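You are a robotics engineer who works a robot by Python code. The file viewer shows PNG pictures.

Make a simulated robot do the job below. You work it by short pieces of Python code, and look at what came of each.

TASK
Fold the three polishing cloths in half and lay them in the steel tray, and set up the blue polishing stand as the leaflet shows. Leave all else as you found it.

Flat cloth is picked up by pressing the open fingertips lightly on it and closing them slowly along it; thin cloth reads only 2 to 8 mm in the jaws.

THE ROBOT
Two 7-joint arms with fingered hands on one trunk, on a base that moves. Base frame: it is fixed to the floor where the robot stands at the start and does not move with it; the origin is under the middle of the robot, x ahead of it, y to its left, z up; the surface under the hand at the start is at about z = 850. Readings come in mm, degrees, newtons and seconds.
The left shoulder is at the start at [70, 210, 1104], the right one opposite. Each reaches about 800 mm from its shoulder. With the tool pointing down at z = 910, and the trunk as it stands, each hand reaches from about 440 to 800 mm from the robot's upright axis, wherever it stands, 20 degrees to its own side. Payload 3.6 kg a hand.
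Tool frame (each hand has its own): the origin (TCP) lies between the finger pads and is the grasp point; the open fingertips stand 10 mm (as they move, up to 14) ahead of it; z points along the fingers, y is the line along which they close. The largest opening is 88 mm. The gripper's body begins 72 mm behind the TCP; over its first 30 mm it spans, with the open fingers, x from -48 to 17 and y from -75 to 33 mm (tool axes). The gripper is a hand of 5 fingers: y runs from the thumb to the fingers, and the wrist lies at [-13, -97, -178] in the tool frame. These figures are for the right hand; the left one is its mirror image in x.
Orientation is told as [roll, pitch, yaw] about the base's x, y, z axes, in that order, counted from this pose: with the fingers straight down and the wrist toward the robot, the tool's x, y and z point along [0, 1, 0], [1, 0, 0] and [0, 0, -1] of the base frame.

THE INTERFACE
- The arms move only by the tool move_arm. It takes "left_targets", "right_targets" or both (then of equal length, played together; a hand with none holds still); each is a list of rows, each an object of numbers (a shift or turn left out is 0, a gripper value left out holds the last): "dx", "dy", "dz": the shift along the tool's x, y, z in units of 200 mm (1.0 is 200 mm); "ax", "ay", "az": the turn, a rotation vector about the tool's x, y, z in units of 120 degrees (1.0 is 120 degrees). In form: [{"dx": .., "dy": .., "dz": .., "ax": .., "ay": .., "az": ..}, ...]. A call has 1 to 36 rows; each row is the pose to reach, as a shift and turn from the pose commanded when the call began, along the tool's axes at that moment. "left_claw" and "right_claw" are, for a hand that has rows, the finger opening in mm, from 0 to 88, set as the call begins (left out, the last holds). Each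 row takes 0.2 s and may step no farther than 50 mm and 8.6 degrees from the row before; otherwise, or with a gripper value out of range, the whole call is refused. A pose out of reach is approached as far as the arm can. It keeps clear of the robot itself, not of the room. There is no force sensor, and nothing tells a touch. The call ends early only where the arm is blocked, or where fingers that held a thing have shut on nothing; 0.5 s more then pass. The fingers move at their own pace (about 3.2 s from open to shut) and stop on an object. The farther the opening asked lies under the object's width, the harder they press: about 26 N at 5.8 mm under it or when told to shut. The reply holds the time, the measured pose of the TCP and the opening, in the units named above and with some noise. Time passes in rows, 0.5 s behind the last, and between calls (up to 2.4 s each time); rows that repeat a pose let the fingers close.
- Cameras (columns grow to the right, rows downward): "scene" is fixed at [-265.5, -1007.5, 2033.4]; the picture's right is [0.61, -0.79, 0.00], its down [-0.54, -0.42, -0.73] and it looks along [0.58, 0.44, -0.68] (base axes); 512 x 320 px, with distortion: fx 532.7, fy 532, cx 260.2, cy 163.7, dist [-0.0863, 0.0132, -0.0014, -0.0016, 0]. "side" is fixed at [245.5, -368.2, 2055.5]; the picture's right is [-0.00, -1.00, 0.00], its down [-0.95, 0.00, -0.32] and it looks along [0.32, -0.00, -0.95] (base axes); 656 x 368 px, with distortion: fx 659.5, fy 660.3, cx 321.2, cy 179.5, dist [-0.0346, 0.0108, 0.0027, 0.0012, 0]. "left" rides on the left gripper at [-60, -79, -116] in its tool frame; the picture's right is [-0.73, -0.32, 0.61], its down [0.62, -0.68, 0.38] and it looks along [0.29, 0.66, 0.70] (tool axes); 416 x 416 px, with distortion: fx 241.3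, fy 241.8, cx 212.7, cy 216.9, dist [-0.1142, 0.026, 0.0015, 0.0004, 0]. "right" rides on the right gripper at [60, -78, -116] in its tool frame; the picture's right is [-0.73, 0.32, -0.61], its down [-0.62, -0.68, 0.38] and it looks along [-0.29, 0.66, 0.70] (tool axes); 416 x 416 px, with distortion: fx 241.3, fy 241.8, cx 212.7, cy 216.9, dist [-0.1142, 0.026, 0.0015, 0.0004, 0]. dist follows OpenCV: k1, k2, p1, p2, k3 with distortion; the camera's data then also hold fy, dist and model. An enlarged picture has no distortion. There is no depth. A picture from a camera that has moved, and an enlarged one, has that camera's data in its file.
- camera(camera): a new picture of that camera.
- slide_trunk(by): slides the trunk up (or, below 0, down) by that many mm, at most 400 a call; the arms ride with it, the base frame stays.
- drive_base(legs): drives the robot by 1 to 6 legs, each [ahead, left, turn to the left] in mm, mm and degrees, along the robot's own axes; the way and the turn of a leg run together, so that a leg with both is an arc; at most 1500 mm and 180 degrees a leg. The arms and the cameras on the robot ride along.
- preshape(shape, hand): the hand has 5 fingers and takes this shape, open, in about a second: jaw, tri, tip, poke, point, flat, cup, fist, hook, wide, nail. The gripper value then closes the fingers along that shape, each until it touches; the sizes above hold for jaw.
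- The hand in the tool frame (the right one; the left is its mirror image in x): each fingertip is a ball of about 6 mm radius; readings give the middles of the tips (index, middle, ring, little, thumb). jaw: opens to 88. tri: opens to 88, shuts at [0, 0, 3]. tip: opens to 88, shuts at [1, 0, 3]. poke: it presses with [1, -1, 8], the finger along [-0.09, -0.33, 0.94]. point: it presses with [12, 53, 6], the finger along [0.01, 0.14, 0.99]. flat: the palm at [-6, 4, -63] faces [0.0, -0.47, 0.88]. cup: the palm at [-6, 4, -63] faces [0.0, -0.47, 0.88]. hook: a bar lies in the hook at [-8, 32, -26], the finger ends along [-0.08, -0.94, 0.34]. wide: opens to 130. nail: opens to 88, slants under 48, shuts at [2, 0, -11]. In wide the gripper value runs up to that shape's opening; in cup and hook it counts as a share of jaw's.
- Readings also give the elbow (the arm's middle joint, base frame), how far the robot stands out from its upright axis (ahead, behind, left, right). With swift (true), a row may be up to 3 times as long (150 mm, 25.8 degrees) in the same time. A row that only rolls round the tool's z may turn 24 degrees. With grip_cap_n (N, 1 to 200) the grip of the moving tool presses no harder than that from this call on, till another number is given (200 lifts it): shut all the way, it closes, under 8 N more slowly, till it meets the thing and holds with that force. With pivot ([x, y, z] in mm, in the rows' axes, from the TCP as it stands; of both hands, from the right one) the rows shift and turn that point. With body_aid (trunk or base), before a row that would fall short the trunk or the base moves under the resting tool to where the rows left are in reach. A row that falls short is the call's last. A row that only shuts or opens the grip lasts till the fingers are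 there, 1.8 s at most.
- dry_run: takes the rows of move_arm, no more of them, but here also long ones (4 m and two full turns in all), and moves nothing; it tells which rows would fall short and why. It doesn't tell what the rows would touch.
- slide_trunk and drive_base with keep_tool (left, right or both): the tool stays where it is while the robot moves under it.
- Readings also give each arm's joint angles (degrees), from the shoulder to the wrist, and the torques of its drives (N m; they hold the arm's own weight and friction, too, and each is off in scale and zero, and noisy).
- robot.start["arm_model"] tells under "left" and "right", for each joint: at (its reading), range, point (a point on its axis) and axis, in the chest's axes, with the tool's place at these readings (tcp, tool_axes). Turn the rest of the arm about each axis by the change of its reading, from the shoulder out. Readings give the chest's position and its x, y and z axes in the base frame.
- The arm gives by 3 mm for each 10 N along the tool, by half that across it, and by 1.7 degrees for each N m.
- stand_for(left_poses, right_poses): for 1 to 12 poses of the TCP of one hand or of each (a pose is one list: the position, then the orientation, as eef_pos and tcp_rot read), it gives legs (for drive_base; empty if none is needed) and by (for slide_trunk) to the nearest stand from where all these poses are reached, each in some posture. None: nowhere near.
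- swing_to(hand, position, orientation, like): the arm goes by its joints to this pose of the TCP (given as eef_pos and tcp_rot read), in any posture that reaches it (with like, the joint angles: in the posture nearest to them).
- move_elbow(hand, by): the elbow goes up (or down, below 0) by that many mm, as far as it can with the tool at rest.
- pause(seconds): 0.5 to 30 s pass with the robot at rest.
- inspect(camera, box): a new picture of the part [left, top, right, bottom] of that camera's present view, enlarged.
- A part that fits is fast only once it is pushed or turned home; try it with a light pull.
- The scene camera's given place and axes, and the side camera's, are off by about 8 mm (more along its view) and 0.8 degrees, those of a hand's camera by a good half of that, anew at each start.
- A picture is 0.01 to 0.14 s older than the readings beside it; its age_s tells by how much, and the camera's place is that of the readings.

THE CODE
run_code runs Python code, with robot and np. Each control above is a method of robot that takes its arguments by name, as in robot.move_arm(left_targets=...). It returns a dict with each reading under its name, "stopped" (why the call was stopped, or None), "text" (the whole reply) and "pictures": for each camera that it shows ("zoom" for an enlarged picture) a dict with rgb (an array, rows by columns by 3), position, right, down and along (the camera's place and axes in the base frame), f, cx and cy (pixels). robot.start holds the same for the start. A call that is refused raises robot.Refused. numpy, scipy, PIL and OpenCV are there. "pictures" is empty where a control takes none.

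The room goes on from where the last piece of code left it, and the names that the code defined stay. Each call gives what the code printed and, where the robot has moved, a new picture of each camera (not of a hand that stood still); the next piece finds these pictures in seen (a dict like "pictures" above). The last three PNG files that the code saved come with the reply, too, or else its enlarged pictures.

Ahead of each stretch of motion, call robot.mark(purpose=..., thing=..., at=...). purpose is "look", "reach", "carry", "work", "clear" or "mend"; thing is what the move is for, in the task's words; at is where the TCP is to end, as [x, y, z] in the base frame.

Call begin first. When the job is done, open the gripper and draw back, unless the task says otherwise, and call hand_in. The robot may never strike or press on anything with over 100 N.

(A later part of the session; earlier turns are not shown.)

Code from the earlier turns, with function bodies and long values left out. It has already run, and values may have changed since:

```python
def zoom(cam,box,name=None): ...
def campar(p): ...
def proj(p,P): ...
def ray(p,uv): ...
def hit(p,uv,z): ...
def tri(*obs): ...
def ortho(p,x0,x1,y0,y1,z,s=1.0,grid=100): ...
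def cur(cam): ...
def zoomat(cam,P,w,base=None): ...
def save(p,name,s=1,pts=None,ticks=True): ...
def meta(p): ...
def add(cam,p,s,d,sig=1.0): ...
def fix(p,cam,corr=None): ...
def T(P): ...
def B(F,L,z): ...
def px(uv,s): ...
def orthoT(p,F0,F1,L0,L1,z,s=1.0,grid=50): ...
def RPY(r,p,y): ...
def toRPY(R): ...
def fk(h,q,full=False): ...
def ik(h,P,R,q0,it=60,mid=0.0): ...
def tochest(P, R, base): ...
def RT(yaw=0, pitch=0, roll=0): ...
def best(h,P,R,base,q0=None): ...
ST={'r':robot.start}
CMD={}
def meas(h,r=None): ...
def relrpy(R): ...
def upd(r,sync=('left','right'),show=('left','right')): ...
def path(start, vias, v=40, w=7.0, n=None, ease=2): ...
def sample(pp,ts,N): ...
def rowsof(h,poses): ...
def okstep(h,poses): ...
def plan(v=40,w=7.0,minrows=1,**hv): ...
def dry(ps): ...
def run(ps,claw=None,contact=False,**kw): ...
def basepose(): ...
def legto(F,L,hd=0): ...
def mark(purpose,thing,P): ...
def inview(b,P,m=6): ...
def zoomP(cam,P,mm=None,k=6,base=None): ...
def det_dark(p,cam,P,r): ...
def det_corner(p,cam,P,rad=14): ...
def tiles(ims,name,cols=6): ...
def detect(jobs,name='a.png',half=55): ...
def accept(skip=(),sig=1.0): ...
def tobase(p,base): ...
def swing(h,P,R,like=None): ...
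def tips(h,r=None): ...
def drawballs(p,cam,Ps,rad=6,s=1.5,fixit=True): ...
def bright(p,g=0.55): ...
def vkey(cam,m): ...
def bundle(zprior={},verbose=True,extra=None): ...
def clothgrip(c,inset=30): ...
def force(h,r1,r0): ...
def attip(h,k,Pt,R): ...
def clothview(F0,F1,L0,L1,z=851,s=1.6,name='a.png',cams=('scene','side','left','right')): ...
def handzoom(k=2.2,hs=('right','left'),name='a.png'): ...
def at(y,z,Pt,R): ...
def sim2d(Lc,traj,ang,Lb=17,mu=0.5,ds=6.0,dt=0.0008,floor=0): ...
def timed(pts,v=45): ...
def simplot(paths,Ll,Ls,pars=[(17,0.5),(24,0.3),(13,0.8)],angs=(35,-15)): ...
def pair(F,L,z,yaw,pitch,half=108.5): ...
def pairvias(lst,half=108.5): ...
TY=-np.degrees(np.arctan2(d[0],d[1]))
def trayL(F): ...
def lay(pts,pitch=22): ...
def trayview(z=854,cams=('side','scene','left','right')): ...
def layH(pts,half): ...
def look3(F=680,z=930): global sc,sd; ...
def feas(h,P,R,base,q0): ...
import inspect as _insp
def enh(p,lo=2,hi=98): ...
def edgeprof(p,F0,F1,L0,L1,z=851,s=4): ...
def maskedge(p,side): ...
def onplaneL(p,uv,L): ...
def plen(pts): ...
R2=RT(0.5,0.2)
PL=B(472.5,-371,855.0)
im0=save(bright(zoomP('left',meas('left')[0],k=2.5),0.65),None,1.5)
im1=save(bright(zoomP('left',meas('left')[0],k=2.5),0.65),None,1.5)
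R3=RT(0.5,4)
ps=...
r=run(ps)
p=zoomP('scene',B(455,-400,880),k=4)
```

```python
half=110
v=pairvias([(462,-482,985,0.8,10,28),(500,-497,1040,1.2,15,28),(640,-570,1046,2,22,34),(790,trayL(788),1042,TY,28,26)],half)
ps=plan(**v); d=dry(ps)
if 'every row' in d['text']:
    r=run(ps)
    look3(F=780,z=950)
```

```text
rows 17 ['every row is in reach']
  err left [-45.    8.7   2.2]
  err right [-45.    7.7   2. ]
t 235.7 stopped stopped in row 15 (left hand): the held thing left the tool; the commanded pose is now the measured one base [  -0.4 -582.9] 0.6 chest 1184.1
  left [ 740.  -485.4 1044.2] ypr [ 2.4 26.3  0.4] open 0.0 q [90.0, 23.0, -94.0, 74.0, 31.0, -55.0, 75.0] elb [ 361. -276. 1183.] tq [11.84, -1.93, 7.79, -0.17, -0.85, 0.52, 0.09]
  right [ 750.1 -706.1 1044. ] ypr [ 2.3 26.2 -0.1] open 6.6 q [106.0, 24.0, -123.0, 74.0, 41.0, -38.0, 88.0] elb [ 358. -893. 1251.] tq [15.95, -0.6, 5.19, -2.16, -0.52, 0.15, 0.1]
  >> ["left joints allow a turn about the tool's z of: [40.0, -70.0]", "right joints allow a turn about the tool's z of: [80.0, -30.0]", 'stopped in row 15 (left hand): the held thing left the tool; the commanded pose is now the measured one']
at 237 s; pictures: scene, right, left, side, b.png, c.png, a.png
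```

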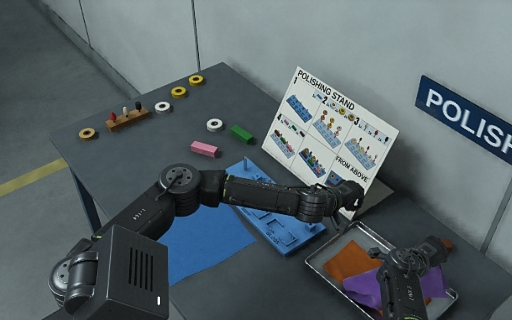

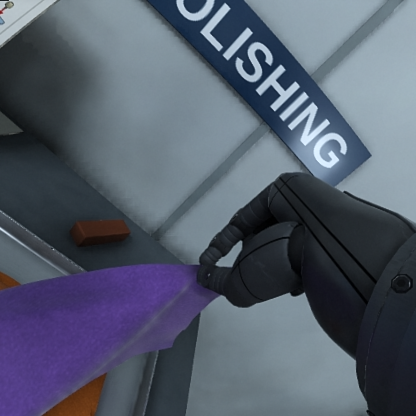

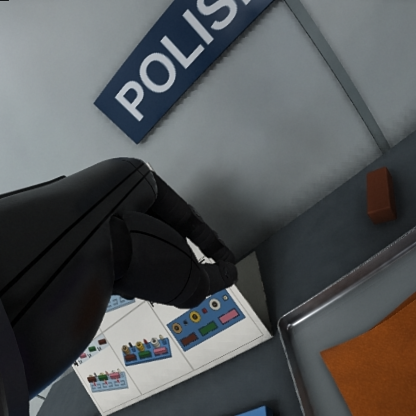

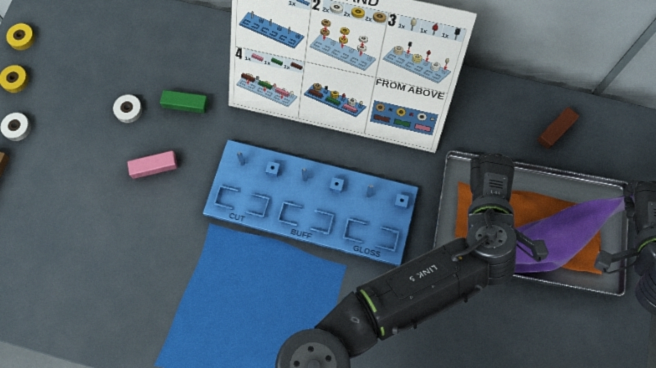

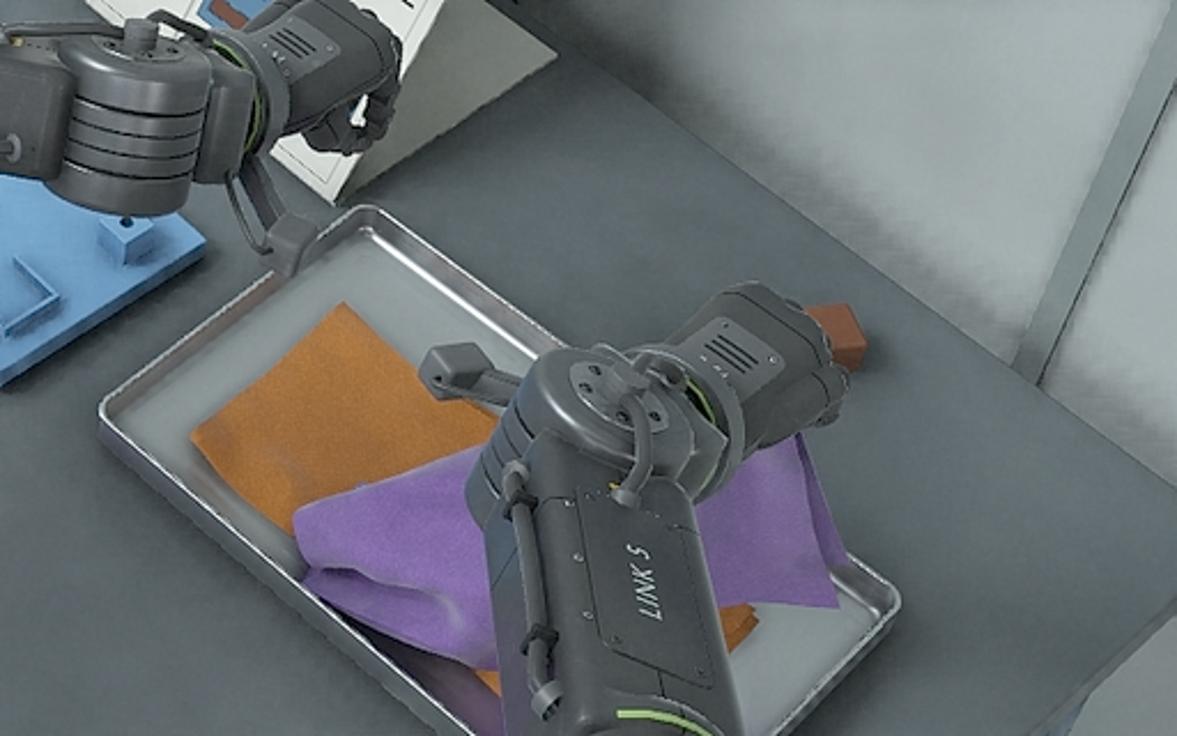

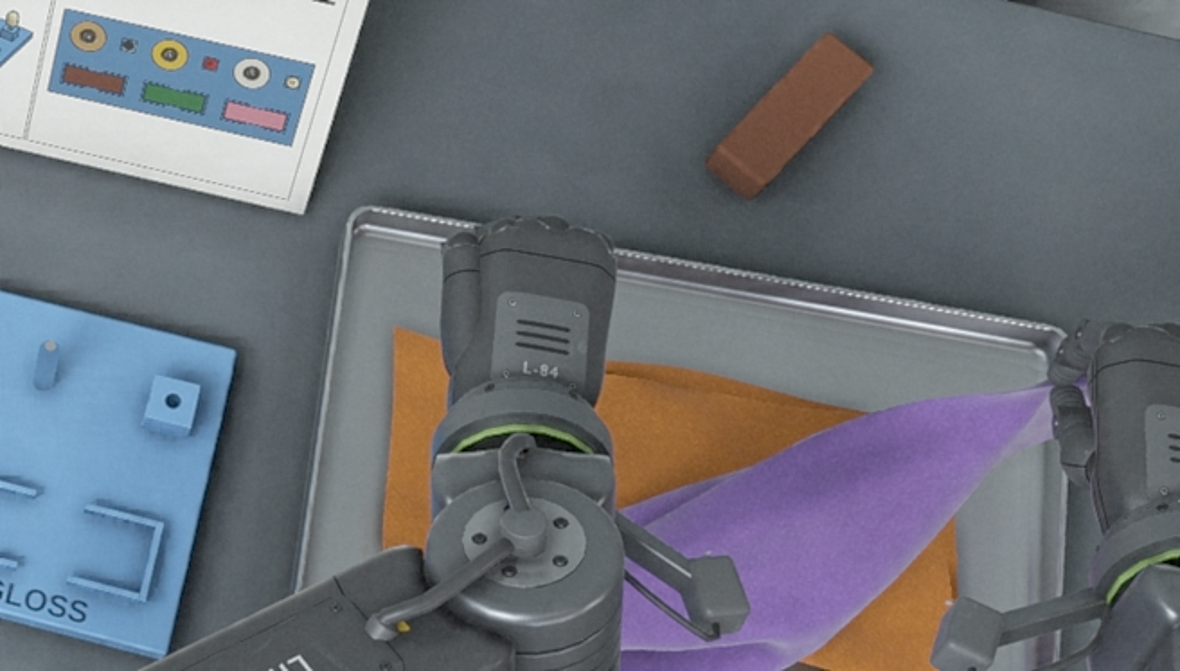

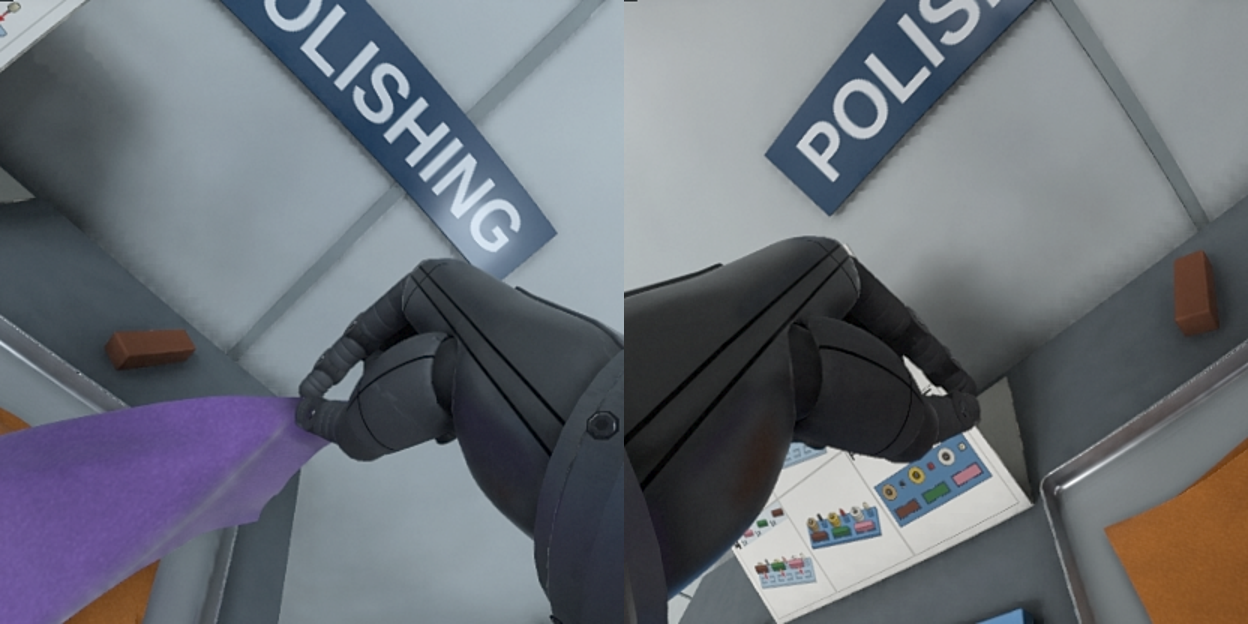

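```python
p=zoomP('scene',B(660,-600,890),k=5); save(bright(p,0.6),'a.png',2.2)
p=zoomP('side',B(660,-620,900),k=3.5); save(bright(p,0.6),'b.png',1.8)
p=zoomP('scene',B(760,-740,950),k=5); save(bright(p,0.6),'c.png',2.2)
print(ST['r']['text'])
```

```text
time_s: 235.7
left_eef_pos: [606.2, -644.7, 1044.2]
left_tcp_rot: [0.4, -26.3, -11.1]
left_opening: 0.0
left_shape: tip
left_fingertips: [[-1.4, 3.7, 4.1], [7.3, -2.9, -44.2], [21.2, -4.3, -50.7], [31.1, -6.7, -55.2], [1.2, -5.5, 1.7]]
left_joint angles: [90.2, 23.3, -94.4, 74.2, 31.0, -55.3, 75.3]
left_joint torques: [11.84, -1.93, 7.79, -0.17, -0.85, 0.52, 0.09]
left_elbow: [287.0, -353.0, 1183.0]
right_eef_pos: [564.5, -861.7, 1044.0]
right_tcp_rot: [-0.1, -26.2, -11.2]
right_opening: 6.6
right_shape: tip
right_fingertips: [[1.8, 3.0, 0.9], [-7.1, -1.9, -49.1], [-20.7, -3.9, -55.4], [-31.5, -4.5, -58.6], [-2.3, -6.8, 1.0]]
right_joint angles: [106.3, 23.8, -122.8, 74.1, 41.0, -37.5, 88.0]
right_joint torques: [15.95, -0.6, 5.19, -2.16, -0.52, 0.15, 0.1]
right_elbow: [140.0, -952.0, 1251.0]
left joints allow a turn about the tool's z of: [40.0, -70.0]
right joints allow a turn about the tool's z of: [80.0, -30.0]
trunk travel left (down, up): [-720.0, 220.0]
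robot x, y, heading: [-136.5, -566.7, -12.9]
stands out: [760.0, 270.0, 370.0, 390.0]
chest position: [-130.9, -569.9, 1184.1]
chest axes: [[0.9747, -0.2234, -0.0036], [0.2234, 0.9747, 0.0], [0.0035, -0.0008, 1.0]]
stopped in row 15 (left hand): the held thing left the tool; the commanded pose is now the measured one
at 237 s; pictures: a.png, b.png, c.png
```

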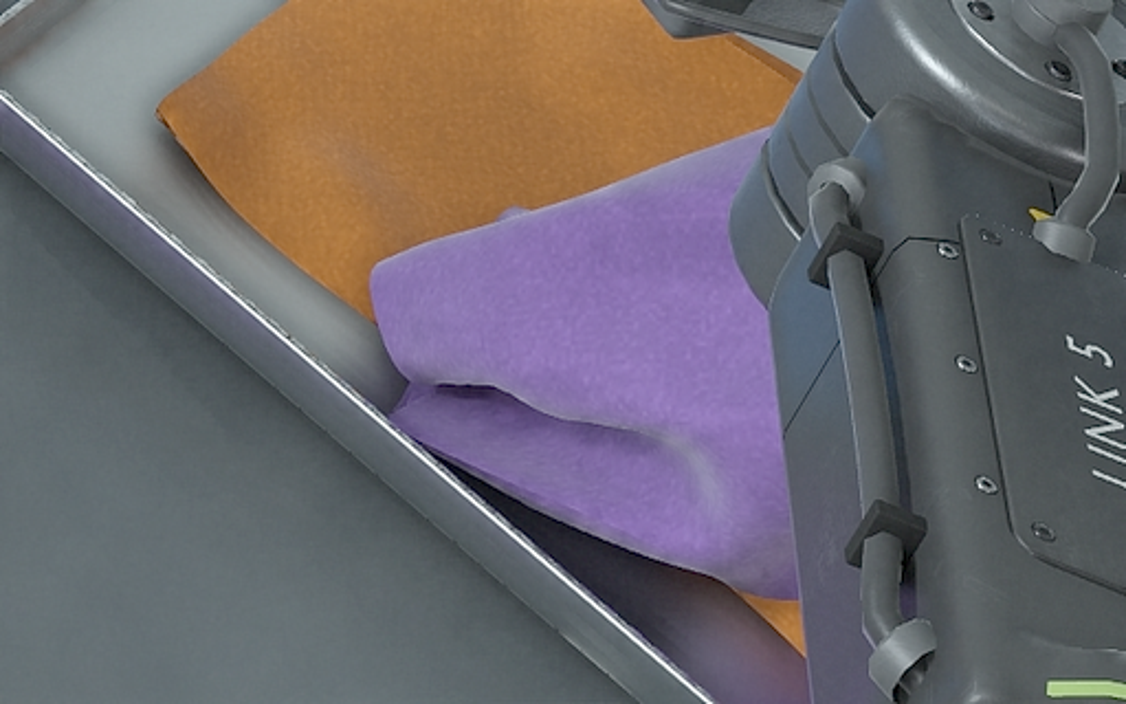

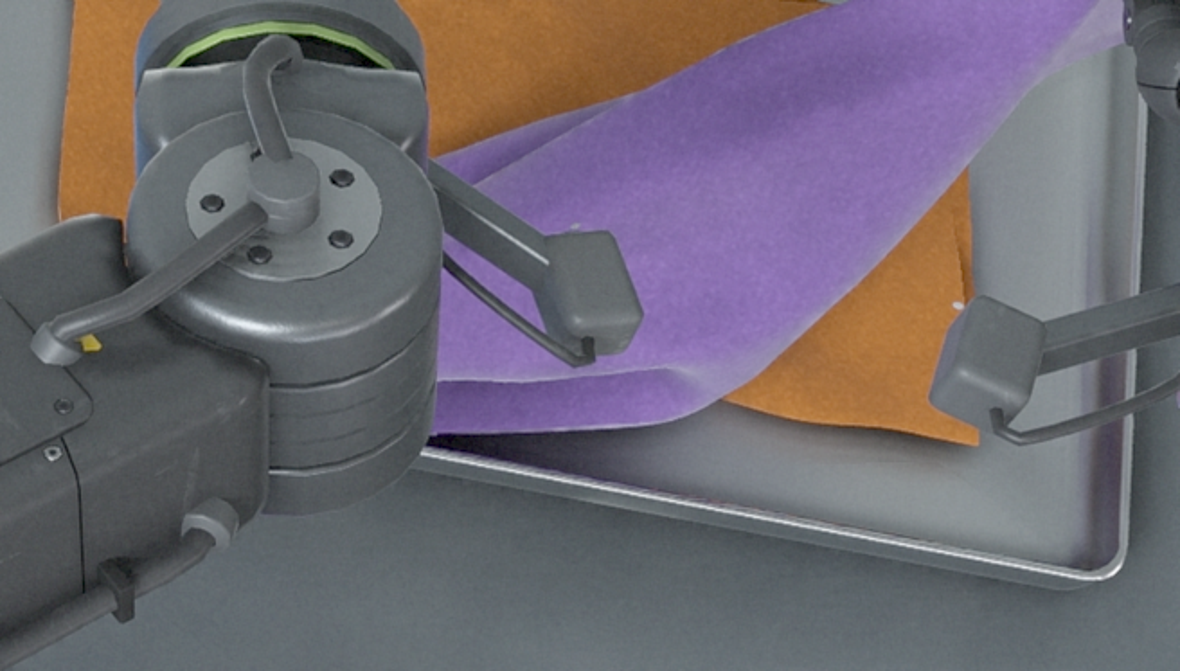

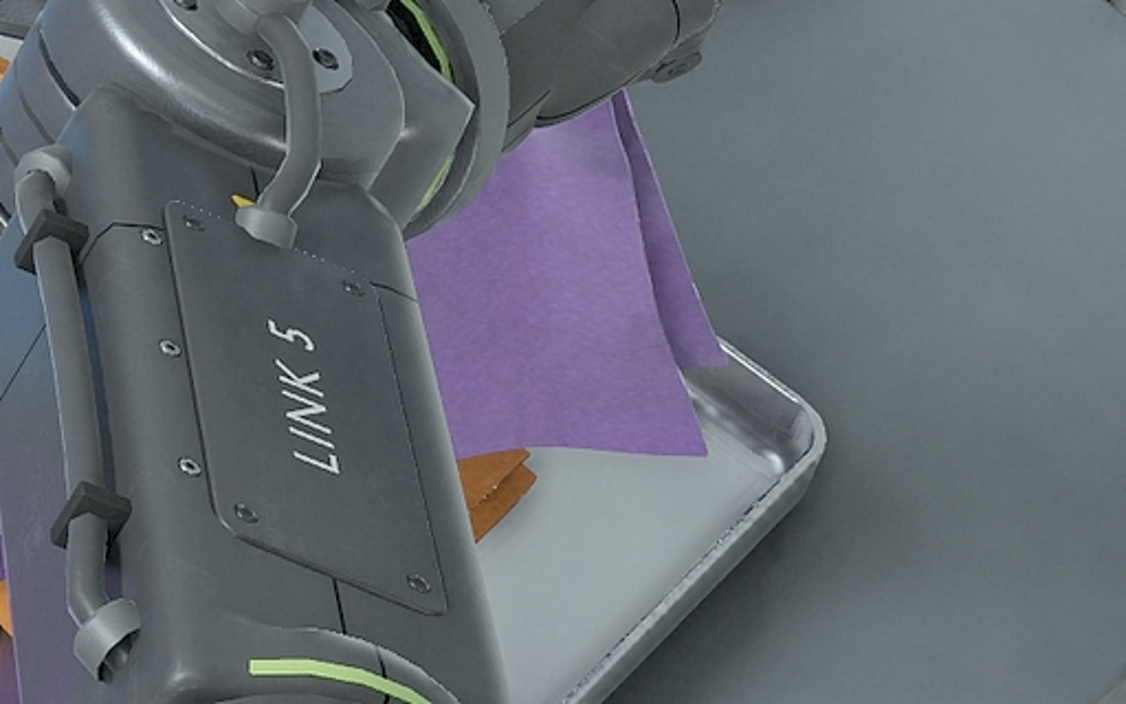

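```python
mark('mend','purple polishing cloth',B(520,-600,1165))
ps=plan(right=[(B(715,-665,1110),RT(2,24),22),(B(675,-635,1168),RT(2,22),22),(B(600,-615,1175),RT(1,18),25),(B(520,-600,1165),RT(0,14),20)],
        left=[(B(690,-435,1050),RT(2,22),22),(B(620,-395,1045),RT(2,17),22),(B(530,-380,1025),RT(1,10),25),(B(470,-385,1000),RT(0,6),20)])
d=dry(ps)
if 'every row' in d['text']:
    r=run(ps,claw={'left':45,'right':None})
```

```text
rows 17 ['every row is in reach']
  err right [-0.2  1.4 -0.3]
  err left [ 0.3  1.  -0.1]
t 240.4 stopped None base [  -0.4 -582.9] 0.6 chest 1182.5
  right [ 519.8 -598.6 1164.7] ypr [-0.  14.1  0.1] open 6.4 q [134.0, 23.0, -112.0, 113.0, 73.0, -70.0, 95.0] elb [ 295. -886. 1377.] tq [11.78, 0.33, 5.04, -3.08, -0.59, -0.08, 0.03]
  left [ 470.3 -384.   999.9] ypr [-0.2  6.   0. ] open 44.9 q [94.0, 64.0, -98.0, 135.0, 46.0, -73.0, 78.0] elb [ 227. -109. 1190.] tq [6.97, -2.21, 7.46, -0.01, -0.6, 0.34, -0.01]
  >> ["left joints allow a turn about the tool's z of: [160.0, -110.0]", "right joints allow a turn about the tool's z of: [70.0, -130.0]"]
at 240 s; pictures: scene, right, left, side
```

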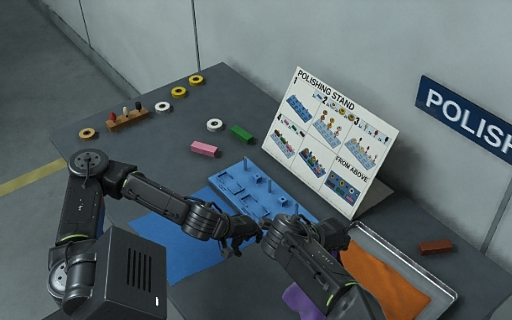

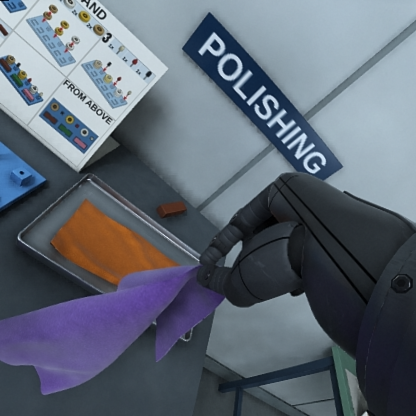

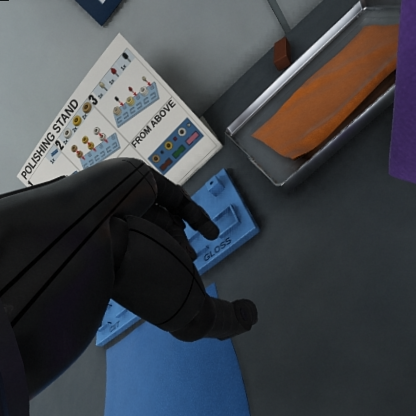

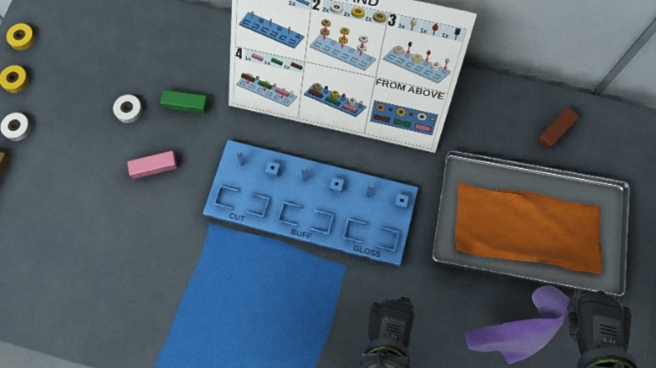

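```python
sc=zoomP('scene',B(520,-560,1000),k=2.2); save(bright(sc,0.6),'b.png',2.2)
sd=zoomP('side',B(560,-580,1000),k=2.0); save(bright(sd,0.6),'c.png',1.8)
hl=cur('left'); hr=cur('right')
tiles([save(bright(h,0.7),None,1.5) for h in(hr,hl)],'a.png',2)
```

```text
at 244 s; pictures: b.png, c.png, a.png
```

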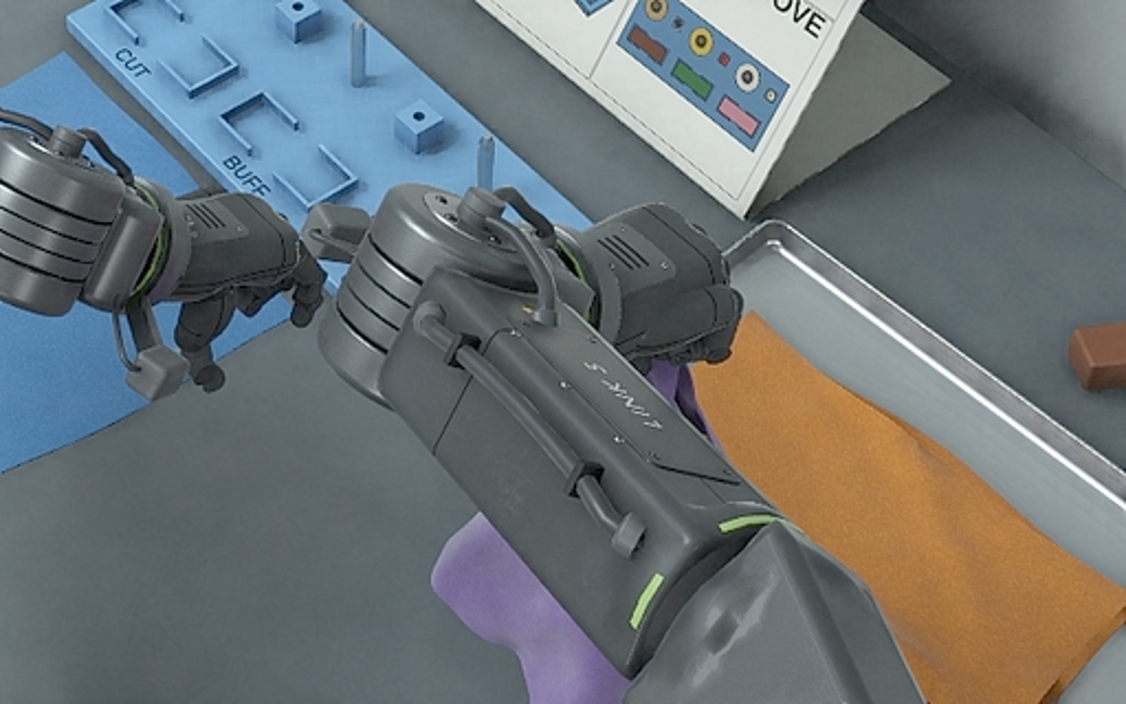

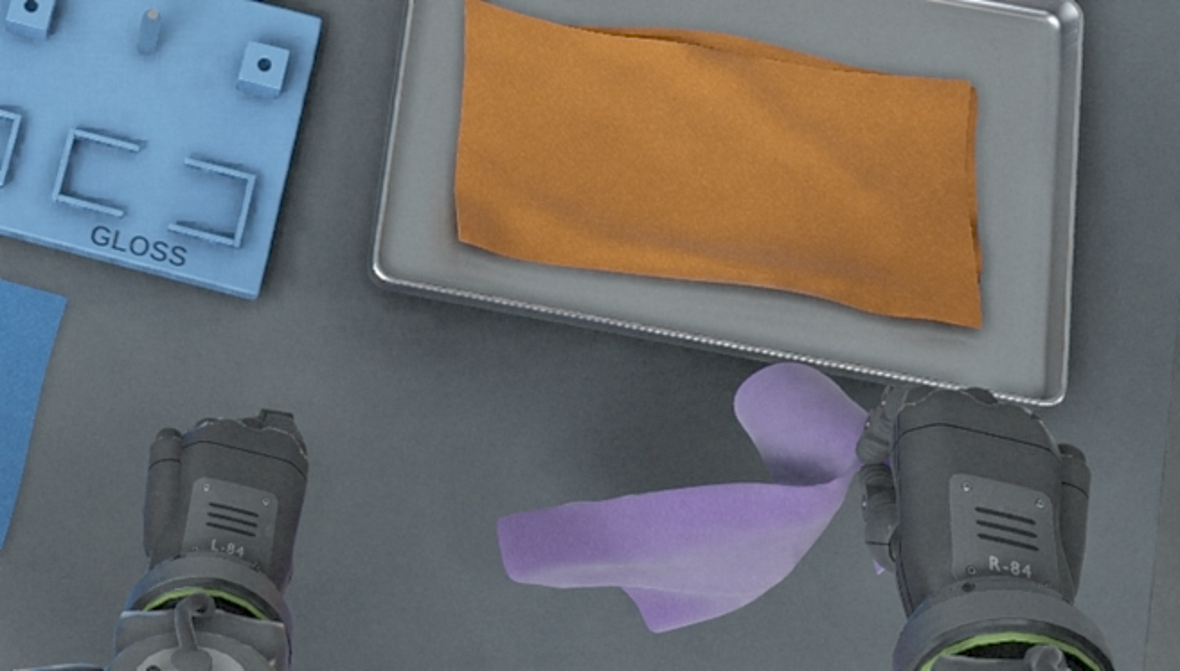

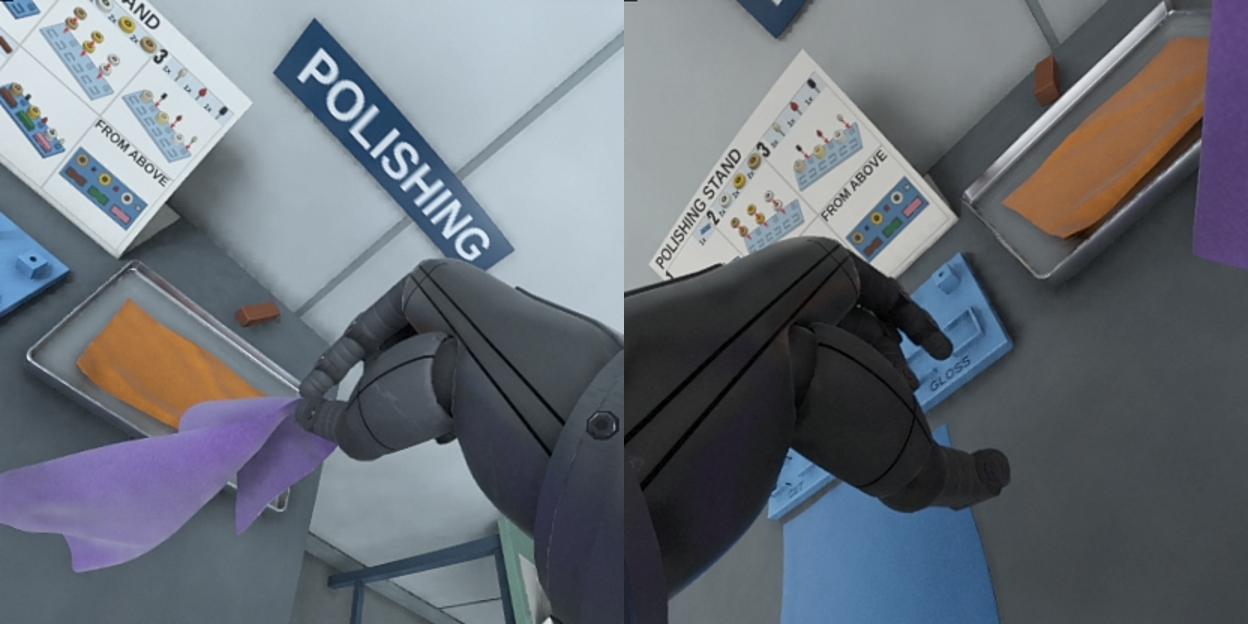

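```python
Pp=meas('right')[0]
sdz=fix(zoomP('side',B(490,-550,1000),k=4.5),'side'); save(bright(sdz,0.6),'a.png',1.8)
scz=fix(zoomP('scene',B(480,-560,930),k=5),'scene'); save(bright(scz,0.6),'b.png',2.2)
hrz=fix(zoom('right',[0,220,200,416]),'right'); save(bright(hrz,0.6),'c.png',2.2)
print(hrz['rgb'].shape,sdz['rgb'].shape,scz['rgb'].shape)
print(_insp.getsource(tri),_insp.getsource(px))
```

```text
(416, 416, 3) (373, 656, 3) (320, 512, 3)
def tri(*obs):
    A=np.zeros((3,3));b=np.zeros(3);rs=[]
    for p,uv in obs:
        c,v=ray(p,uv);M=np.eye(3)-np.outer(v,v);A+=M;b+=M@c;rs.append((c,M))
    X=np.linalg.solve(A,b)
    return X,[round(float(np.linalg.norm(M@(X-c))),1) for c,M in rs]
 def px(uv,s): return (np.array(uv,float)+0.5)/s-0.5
at 248 s; pictures: a.png, b.png, c.png
```

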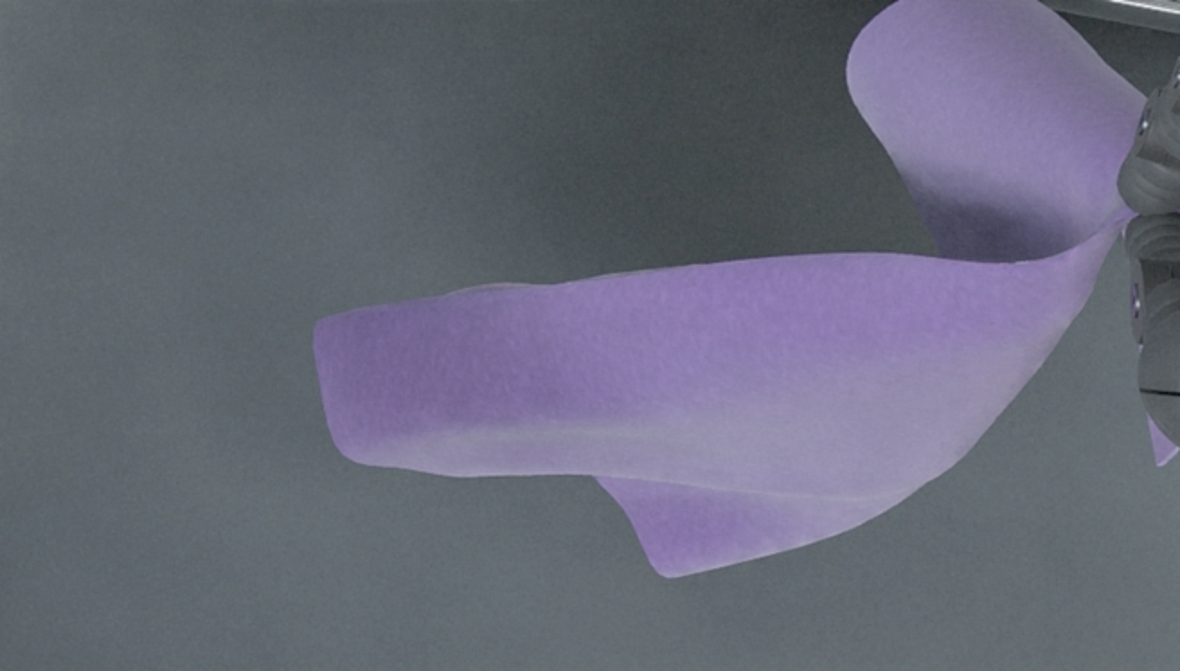

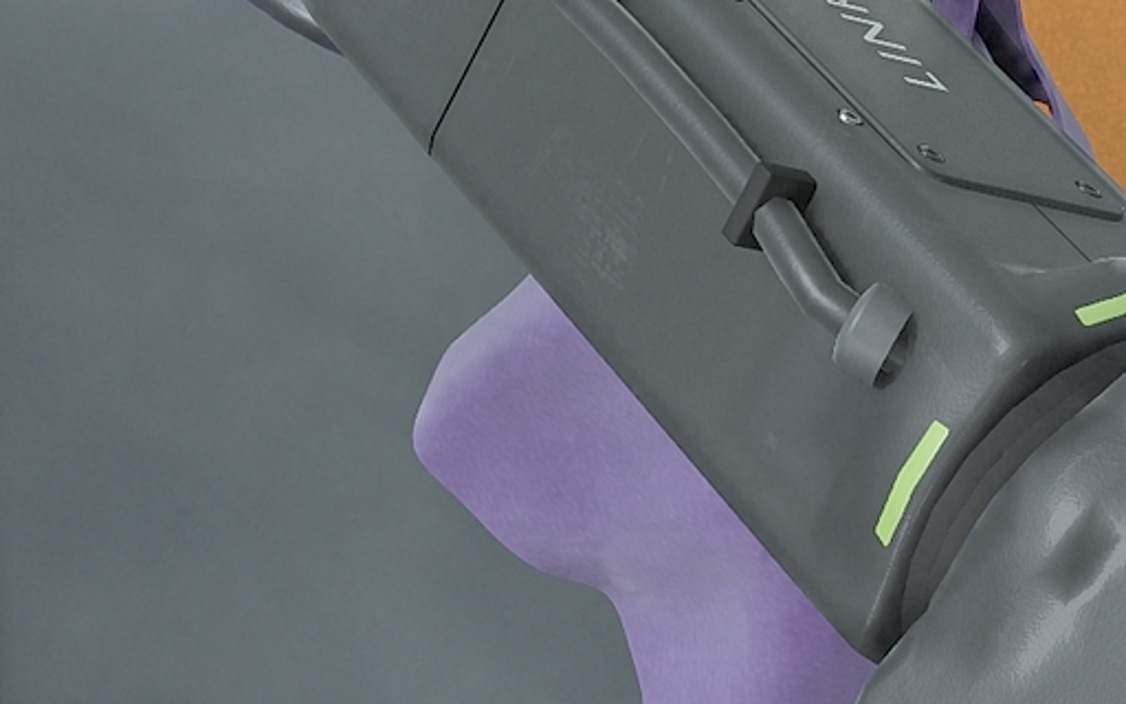

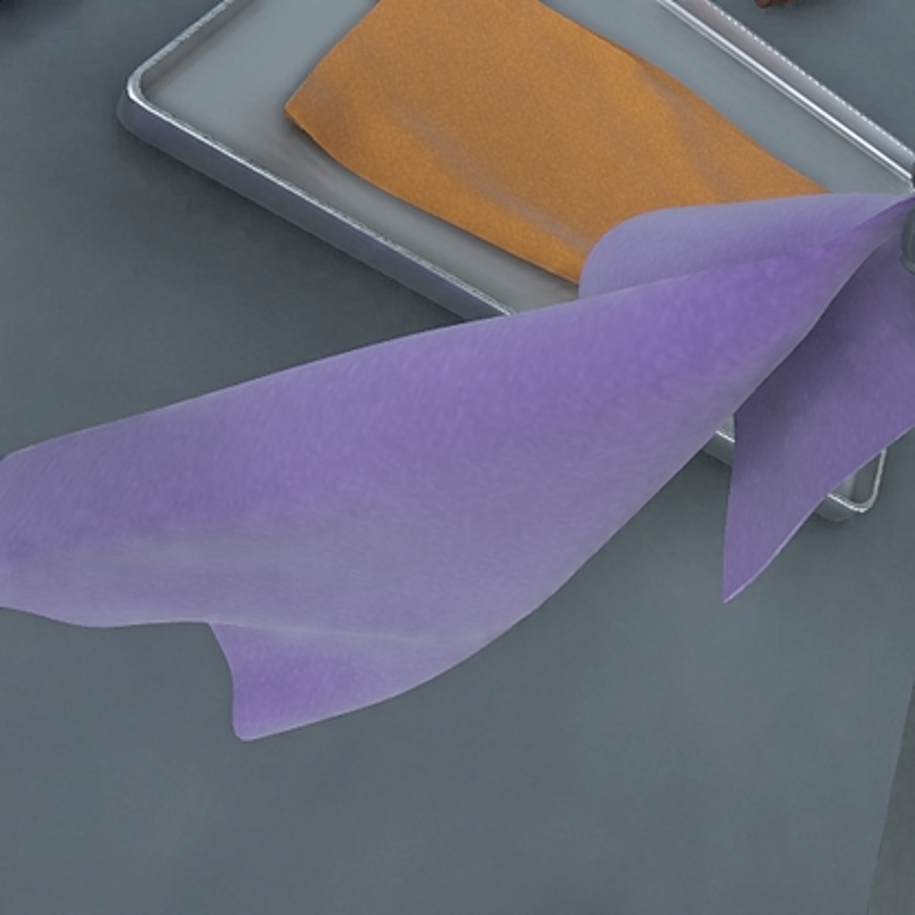

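```python
def show(nm,*obs):
    X,e=tri(*obs); print(nm,T(X).round(0),e,'dist',np.linalg.norm(X-Pp).round(0)); return X
show('near lobe',(sdz,px((668,576),1.8)),(hrz,px((243,738),2.2)))
show('left near',(sdz,px((345,458),1.8)),(scz,px((415,440),2.2)))
show('left far',(sdz,px((316,322),1.8)),(scz,px((452,345),2.2)))
show('left far',(sdz,px((316,322),1.8)),(hrz,px((0,462),2.2)))
show('hem1',(sdz,px((465,476),1.8)),(hrz,px((100,626),2.2)))
show('hem1',(sdz,px((465,476),1.8)),(scz,px((530,565),2.2)))
show('notch',(sdz,px((597,477),1.8)),(scz,px((605,592),2.2)),(hrz,px((212,623),2.2)))
show('NR corner',(sdz,px((1160,463),1.8)),(hrz,px((725,602),2.2)))
hlf=fix(cur('left'),'left'); save(bright(zoom('left',[316,0,416,200]),0.6),'a.png',1.5)
```

```text
near lobe [ 473. -591.  913.] [1.0, 1.0] dist 256.0
left near [ 477. -517.  932.] [2.2, 2.2] dist 250.0
left far [ 501. -506.  935.] [4.3, 4.3] dist 249.0
left far [ 499. -505.  937.] [5.3, 5.3] dist 247.0
hem1 [ 482. -546.  913.] [2.1, 2.1] dist 260.0
hem1 [ 484. -547.  911.] [0.6, 0.6] dist 262.0
notch [ 487. -569.  924.] [3.1, 1.5, 2.4] dist 244.0
NR corner [ 498. -642. 1049.] [1.0, 1.0] dist 125.0
at 248 s; pictures: a.png
```

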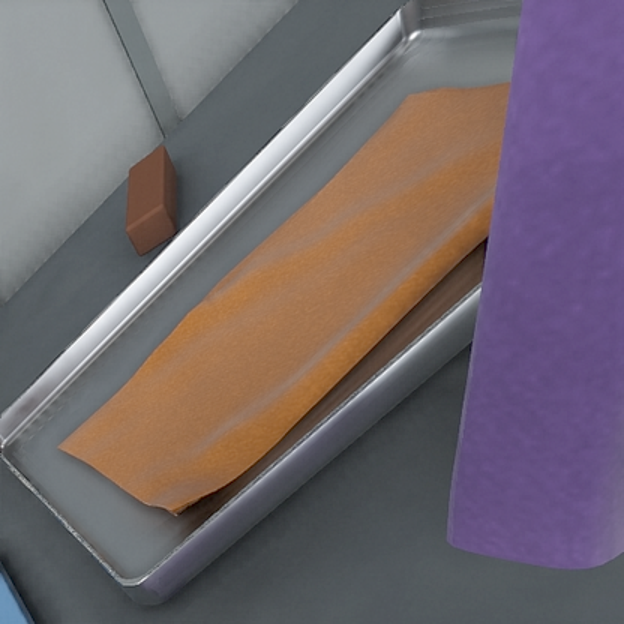

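```python
Rg=RT(0,6,-40)
G=B(490,-527,954)
pre=G-Rg[:,2]*48
print(T(pre),T(Rg[:,2]))
mark('mend','purple polishing cloth',G)
ps=plan(left=[(pre-Rg[:,2]*25+B(0,12,0),RT(0,6,-30),30),(pre,Rg,20)])
d=dry(ps)
if 'every row' in d['text']:
    r=run(ps)
    hl=fix(zoomP('left',G,k=1.7),'left'); save(bright(hl,0.6),'a.png',2.2,pts=[G])
    sdz=fix(zoomP('side',B(490,-530,960),k=6),'side'); save(bright(sdz,0.6),'b.png',1.6,pts=[G])
    scz=fix(zoomP('scene',B(490,-520,950),k=6),'scene'); save(bright(scz,0.6),'c.png',2,pts=[G])
```

```text
[ 486.2 -496.1  990.6] [ 0.1 -0.6 -0.8]
rows 7 ['every row is in reach']
  err left [-0.3 -0.4 -0.3]
t 249.9 stopped None base [  -0.4 -582.9] 0.6 chest 1182.6
  left [ 485.8 -496.5  990.3] ypr [  0.4   5.9 -39.9] open 44.9 q [76.0, 61.0, -89.0, 129.0, 36.0, -40.0, 101.0] elb [ 235. -117. 1140.] tq [7.28, -0.18, 8.34, 1.07, -0.57, 0.67, 0.07]
  >> ["left joints allow a turn about the tool's z of: [360.0, -160.0]"]
at 250 s; pictures: scene, left, side, a.png, b.png, c.png
```

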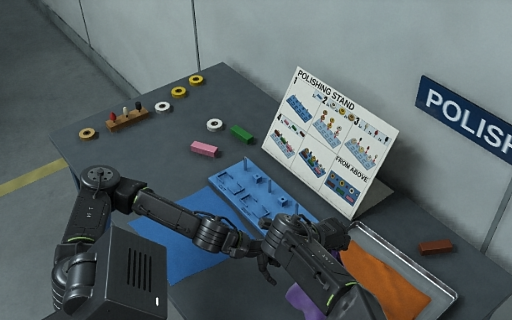

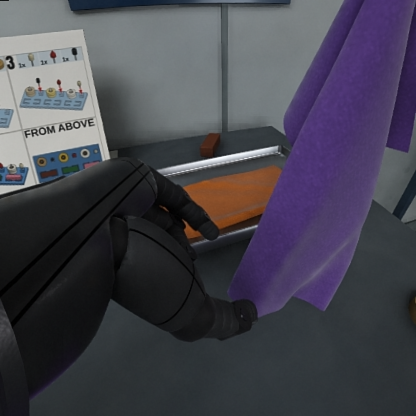

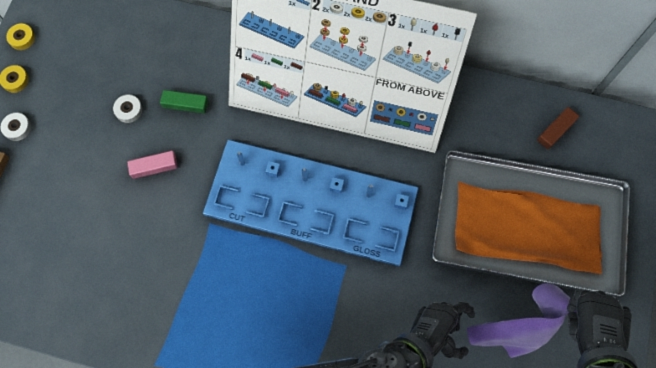

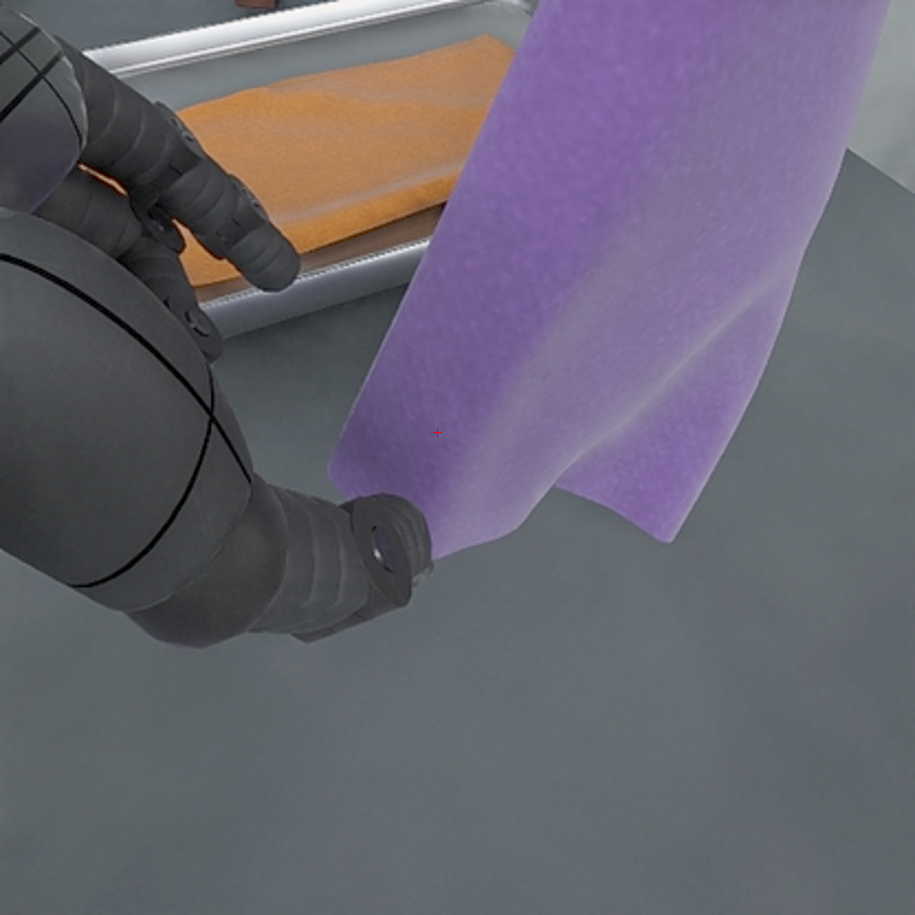

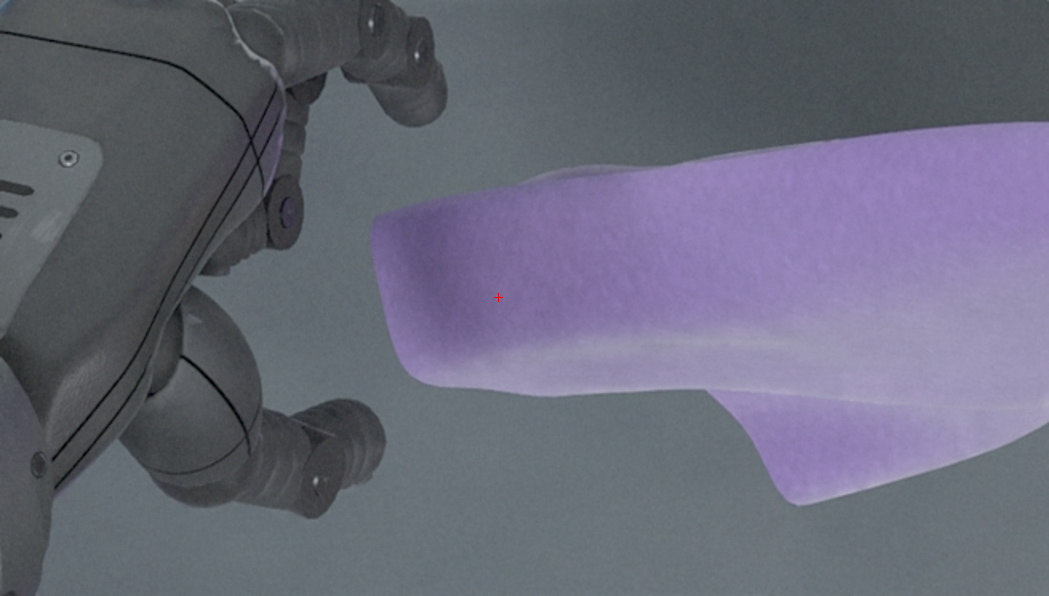

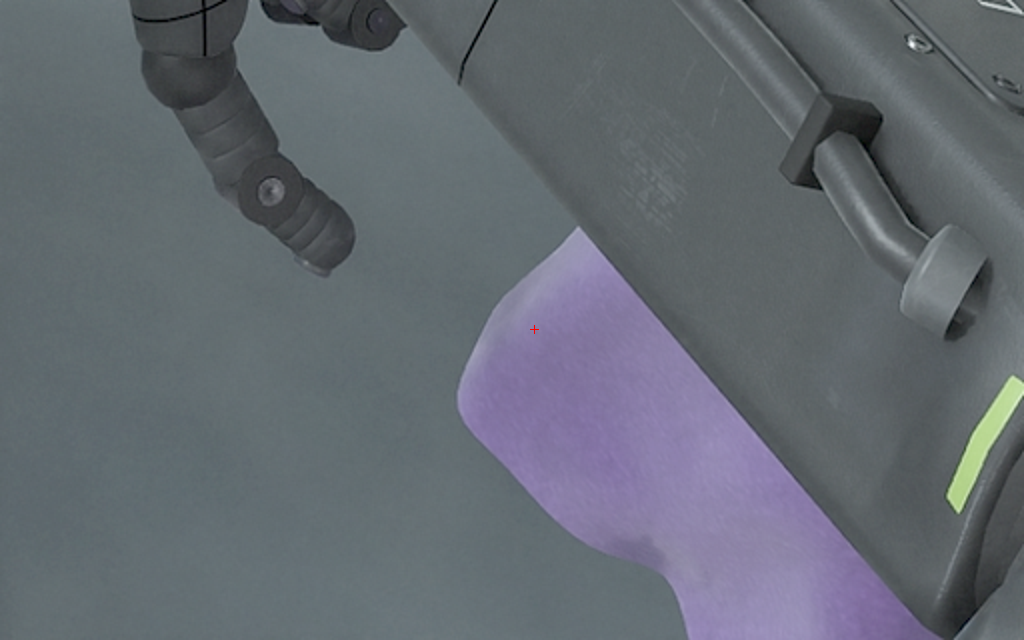

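```python
s2=fix(zoomP('scene',B(500,-600,930),k=3.5),'scene'); save(bright(s2,0.6),'a.png',2.2)
h2=fix(zoom('left',[216,0,416,200]),'left'); save(bright(h2,0.6),'b.png',1.8)
h3=fix(zoom('left',[240,220,360,340]),'left'); save(bright(h3,0.6),'c.png',1.8)
show('near lobe',(sdz,px((800,503),1.6)),(hl,px((670,542),2.2)))
show('hem1',(sdz,px((550,396),1.6)),(hl,px((515,532),2.2)))
show('left far',(sdz,px((373,220),1.6)),(hl,px((329,470),2.2)))
show('left near',(sdz,px((415,380),1.6)),(scz,px((460,405),2)))
```

```text
near lobe [ 477. -600.  882.] [0.3, 0.3] dist 285.0
hem1 [ 481. -546.  916.] [0.3, 0.3] dist 257.0
left far [ 501. -507.  933.] [0.6, 0.6] dist 249.0
left near [ 476. -520.  931.] [0.4, 0.4] dist 250.0
at 250 s; pictures: a.png, b.png, c.png
```

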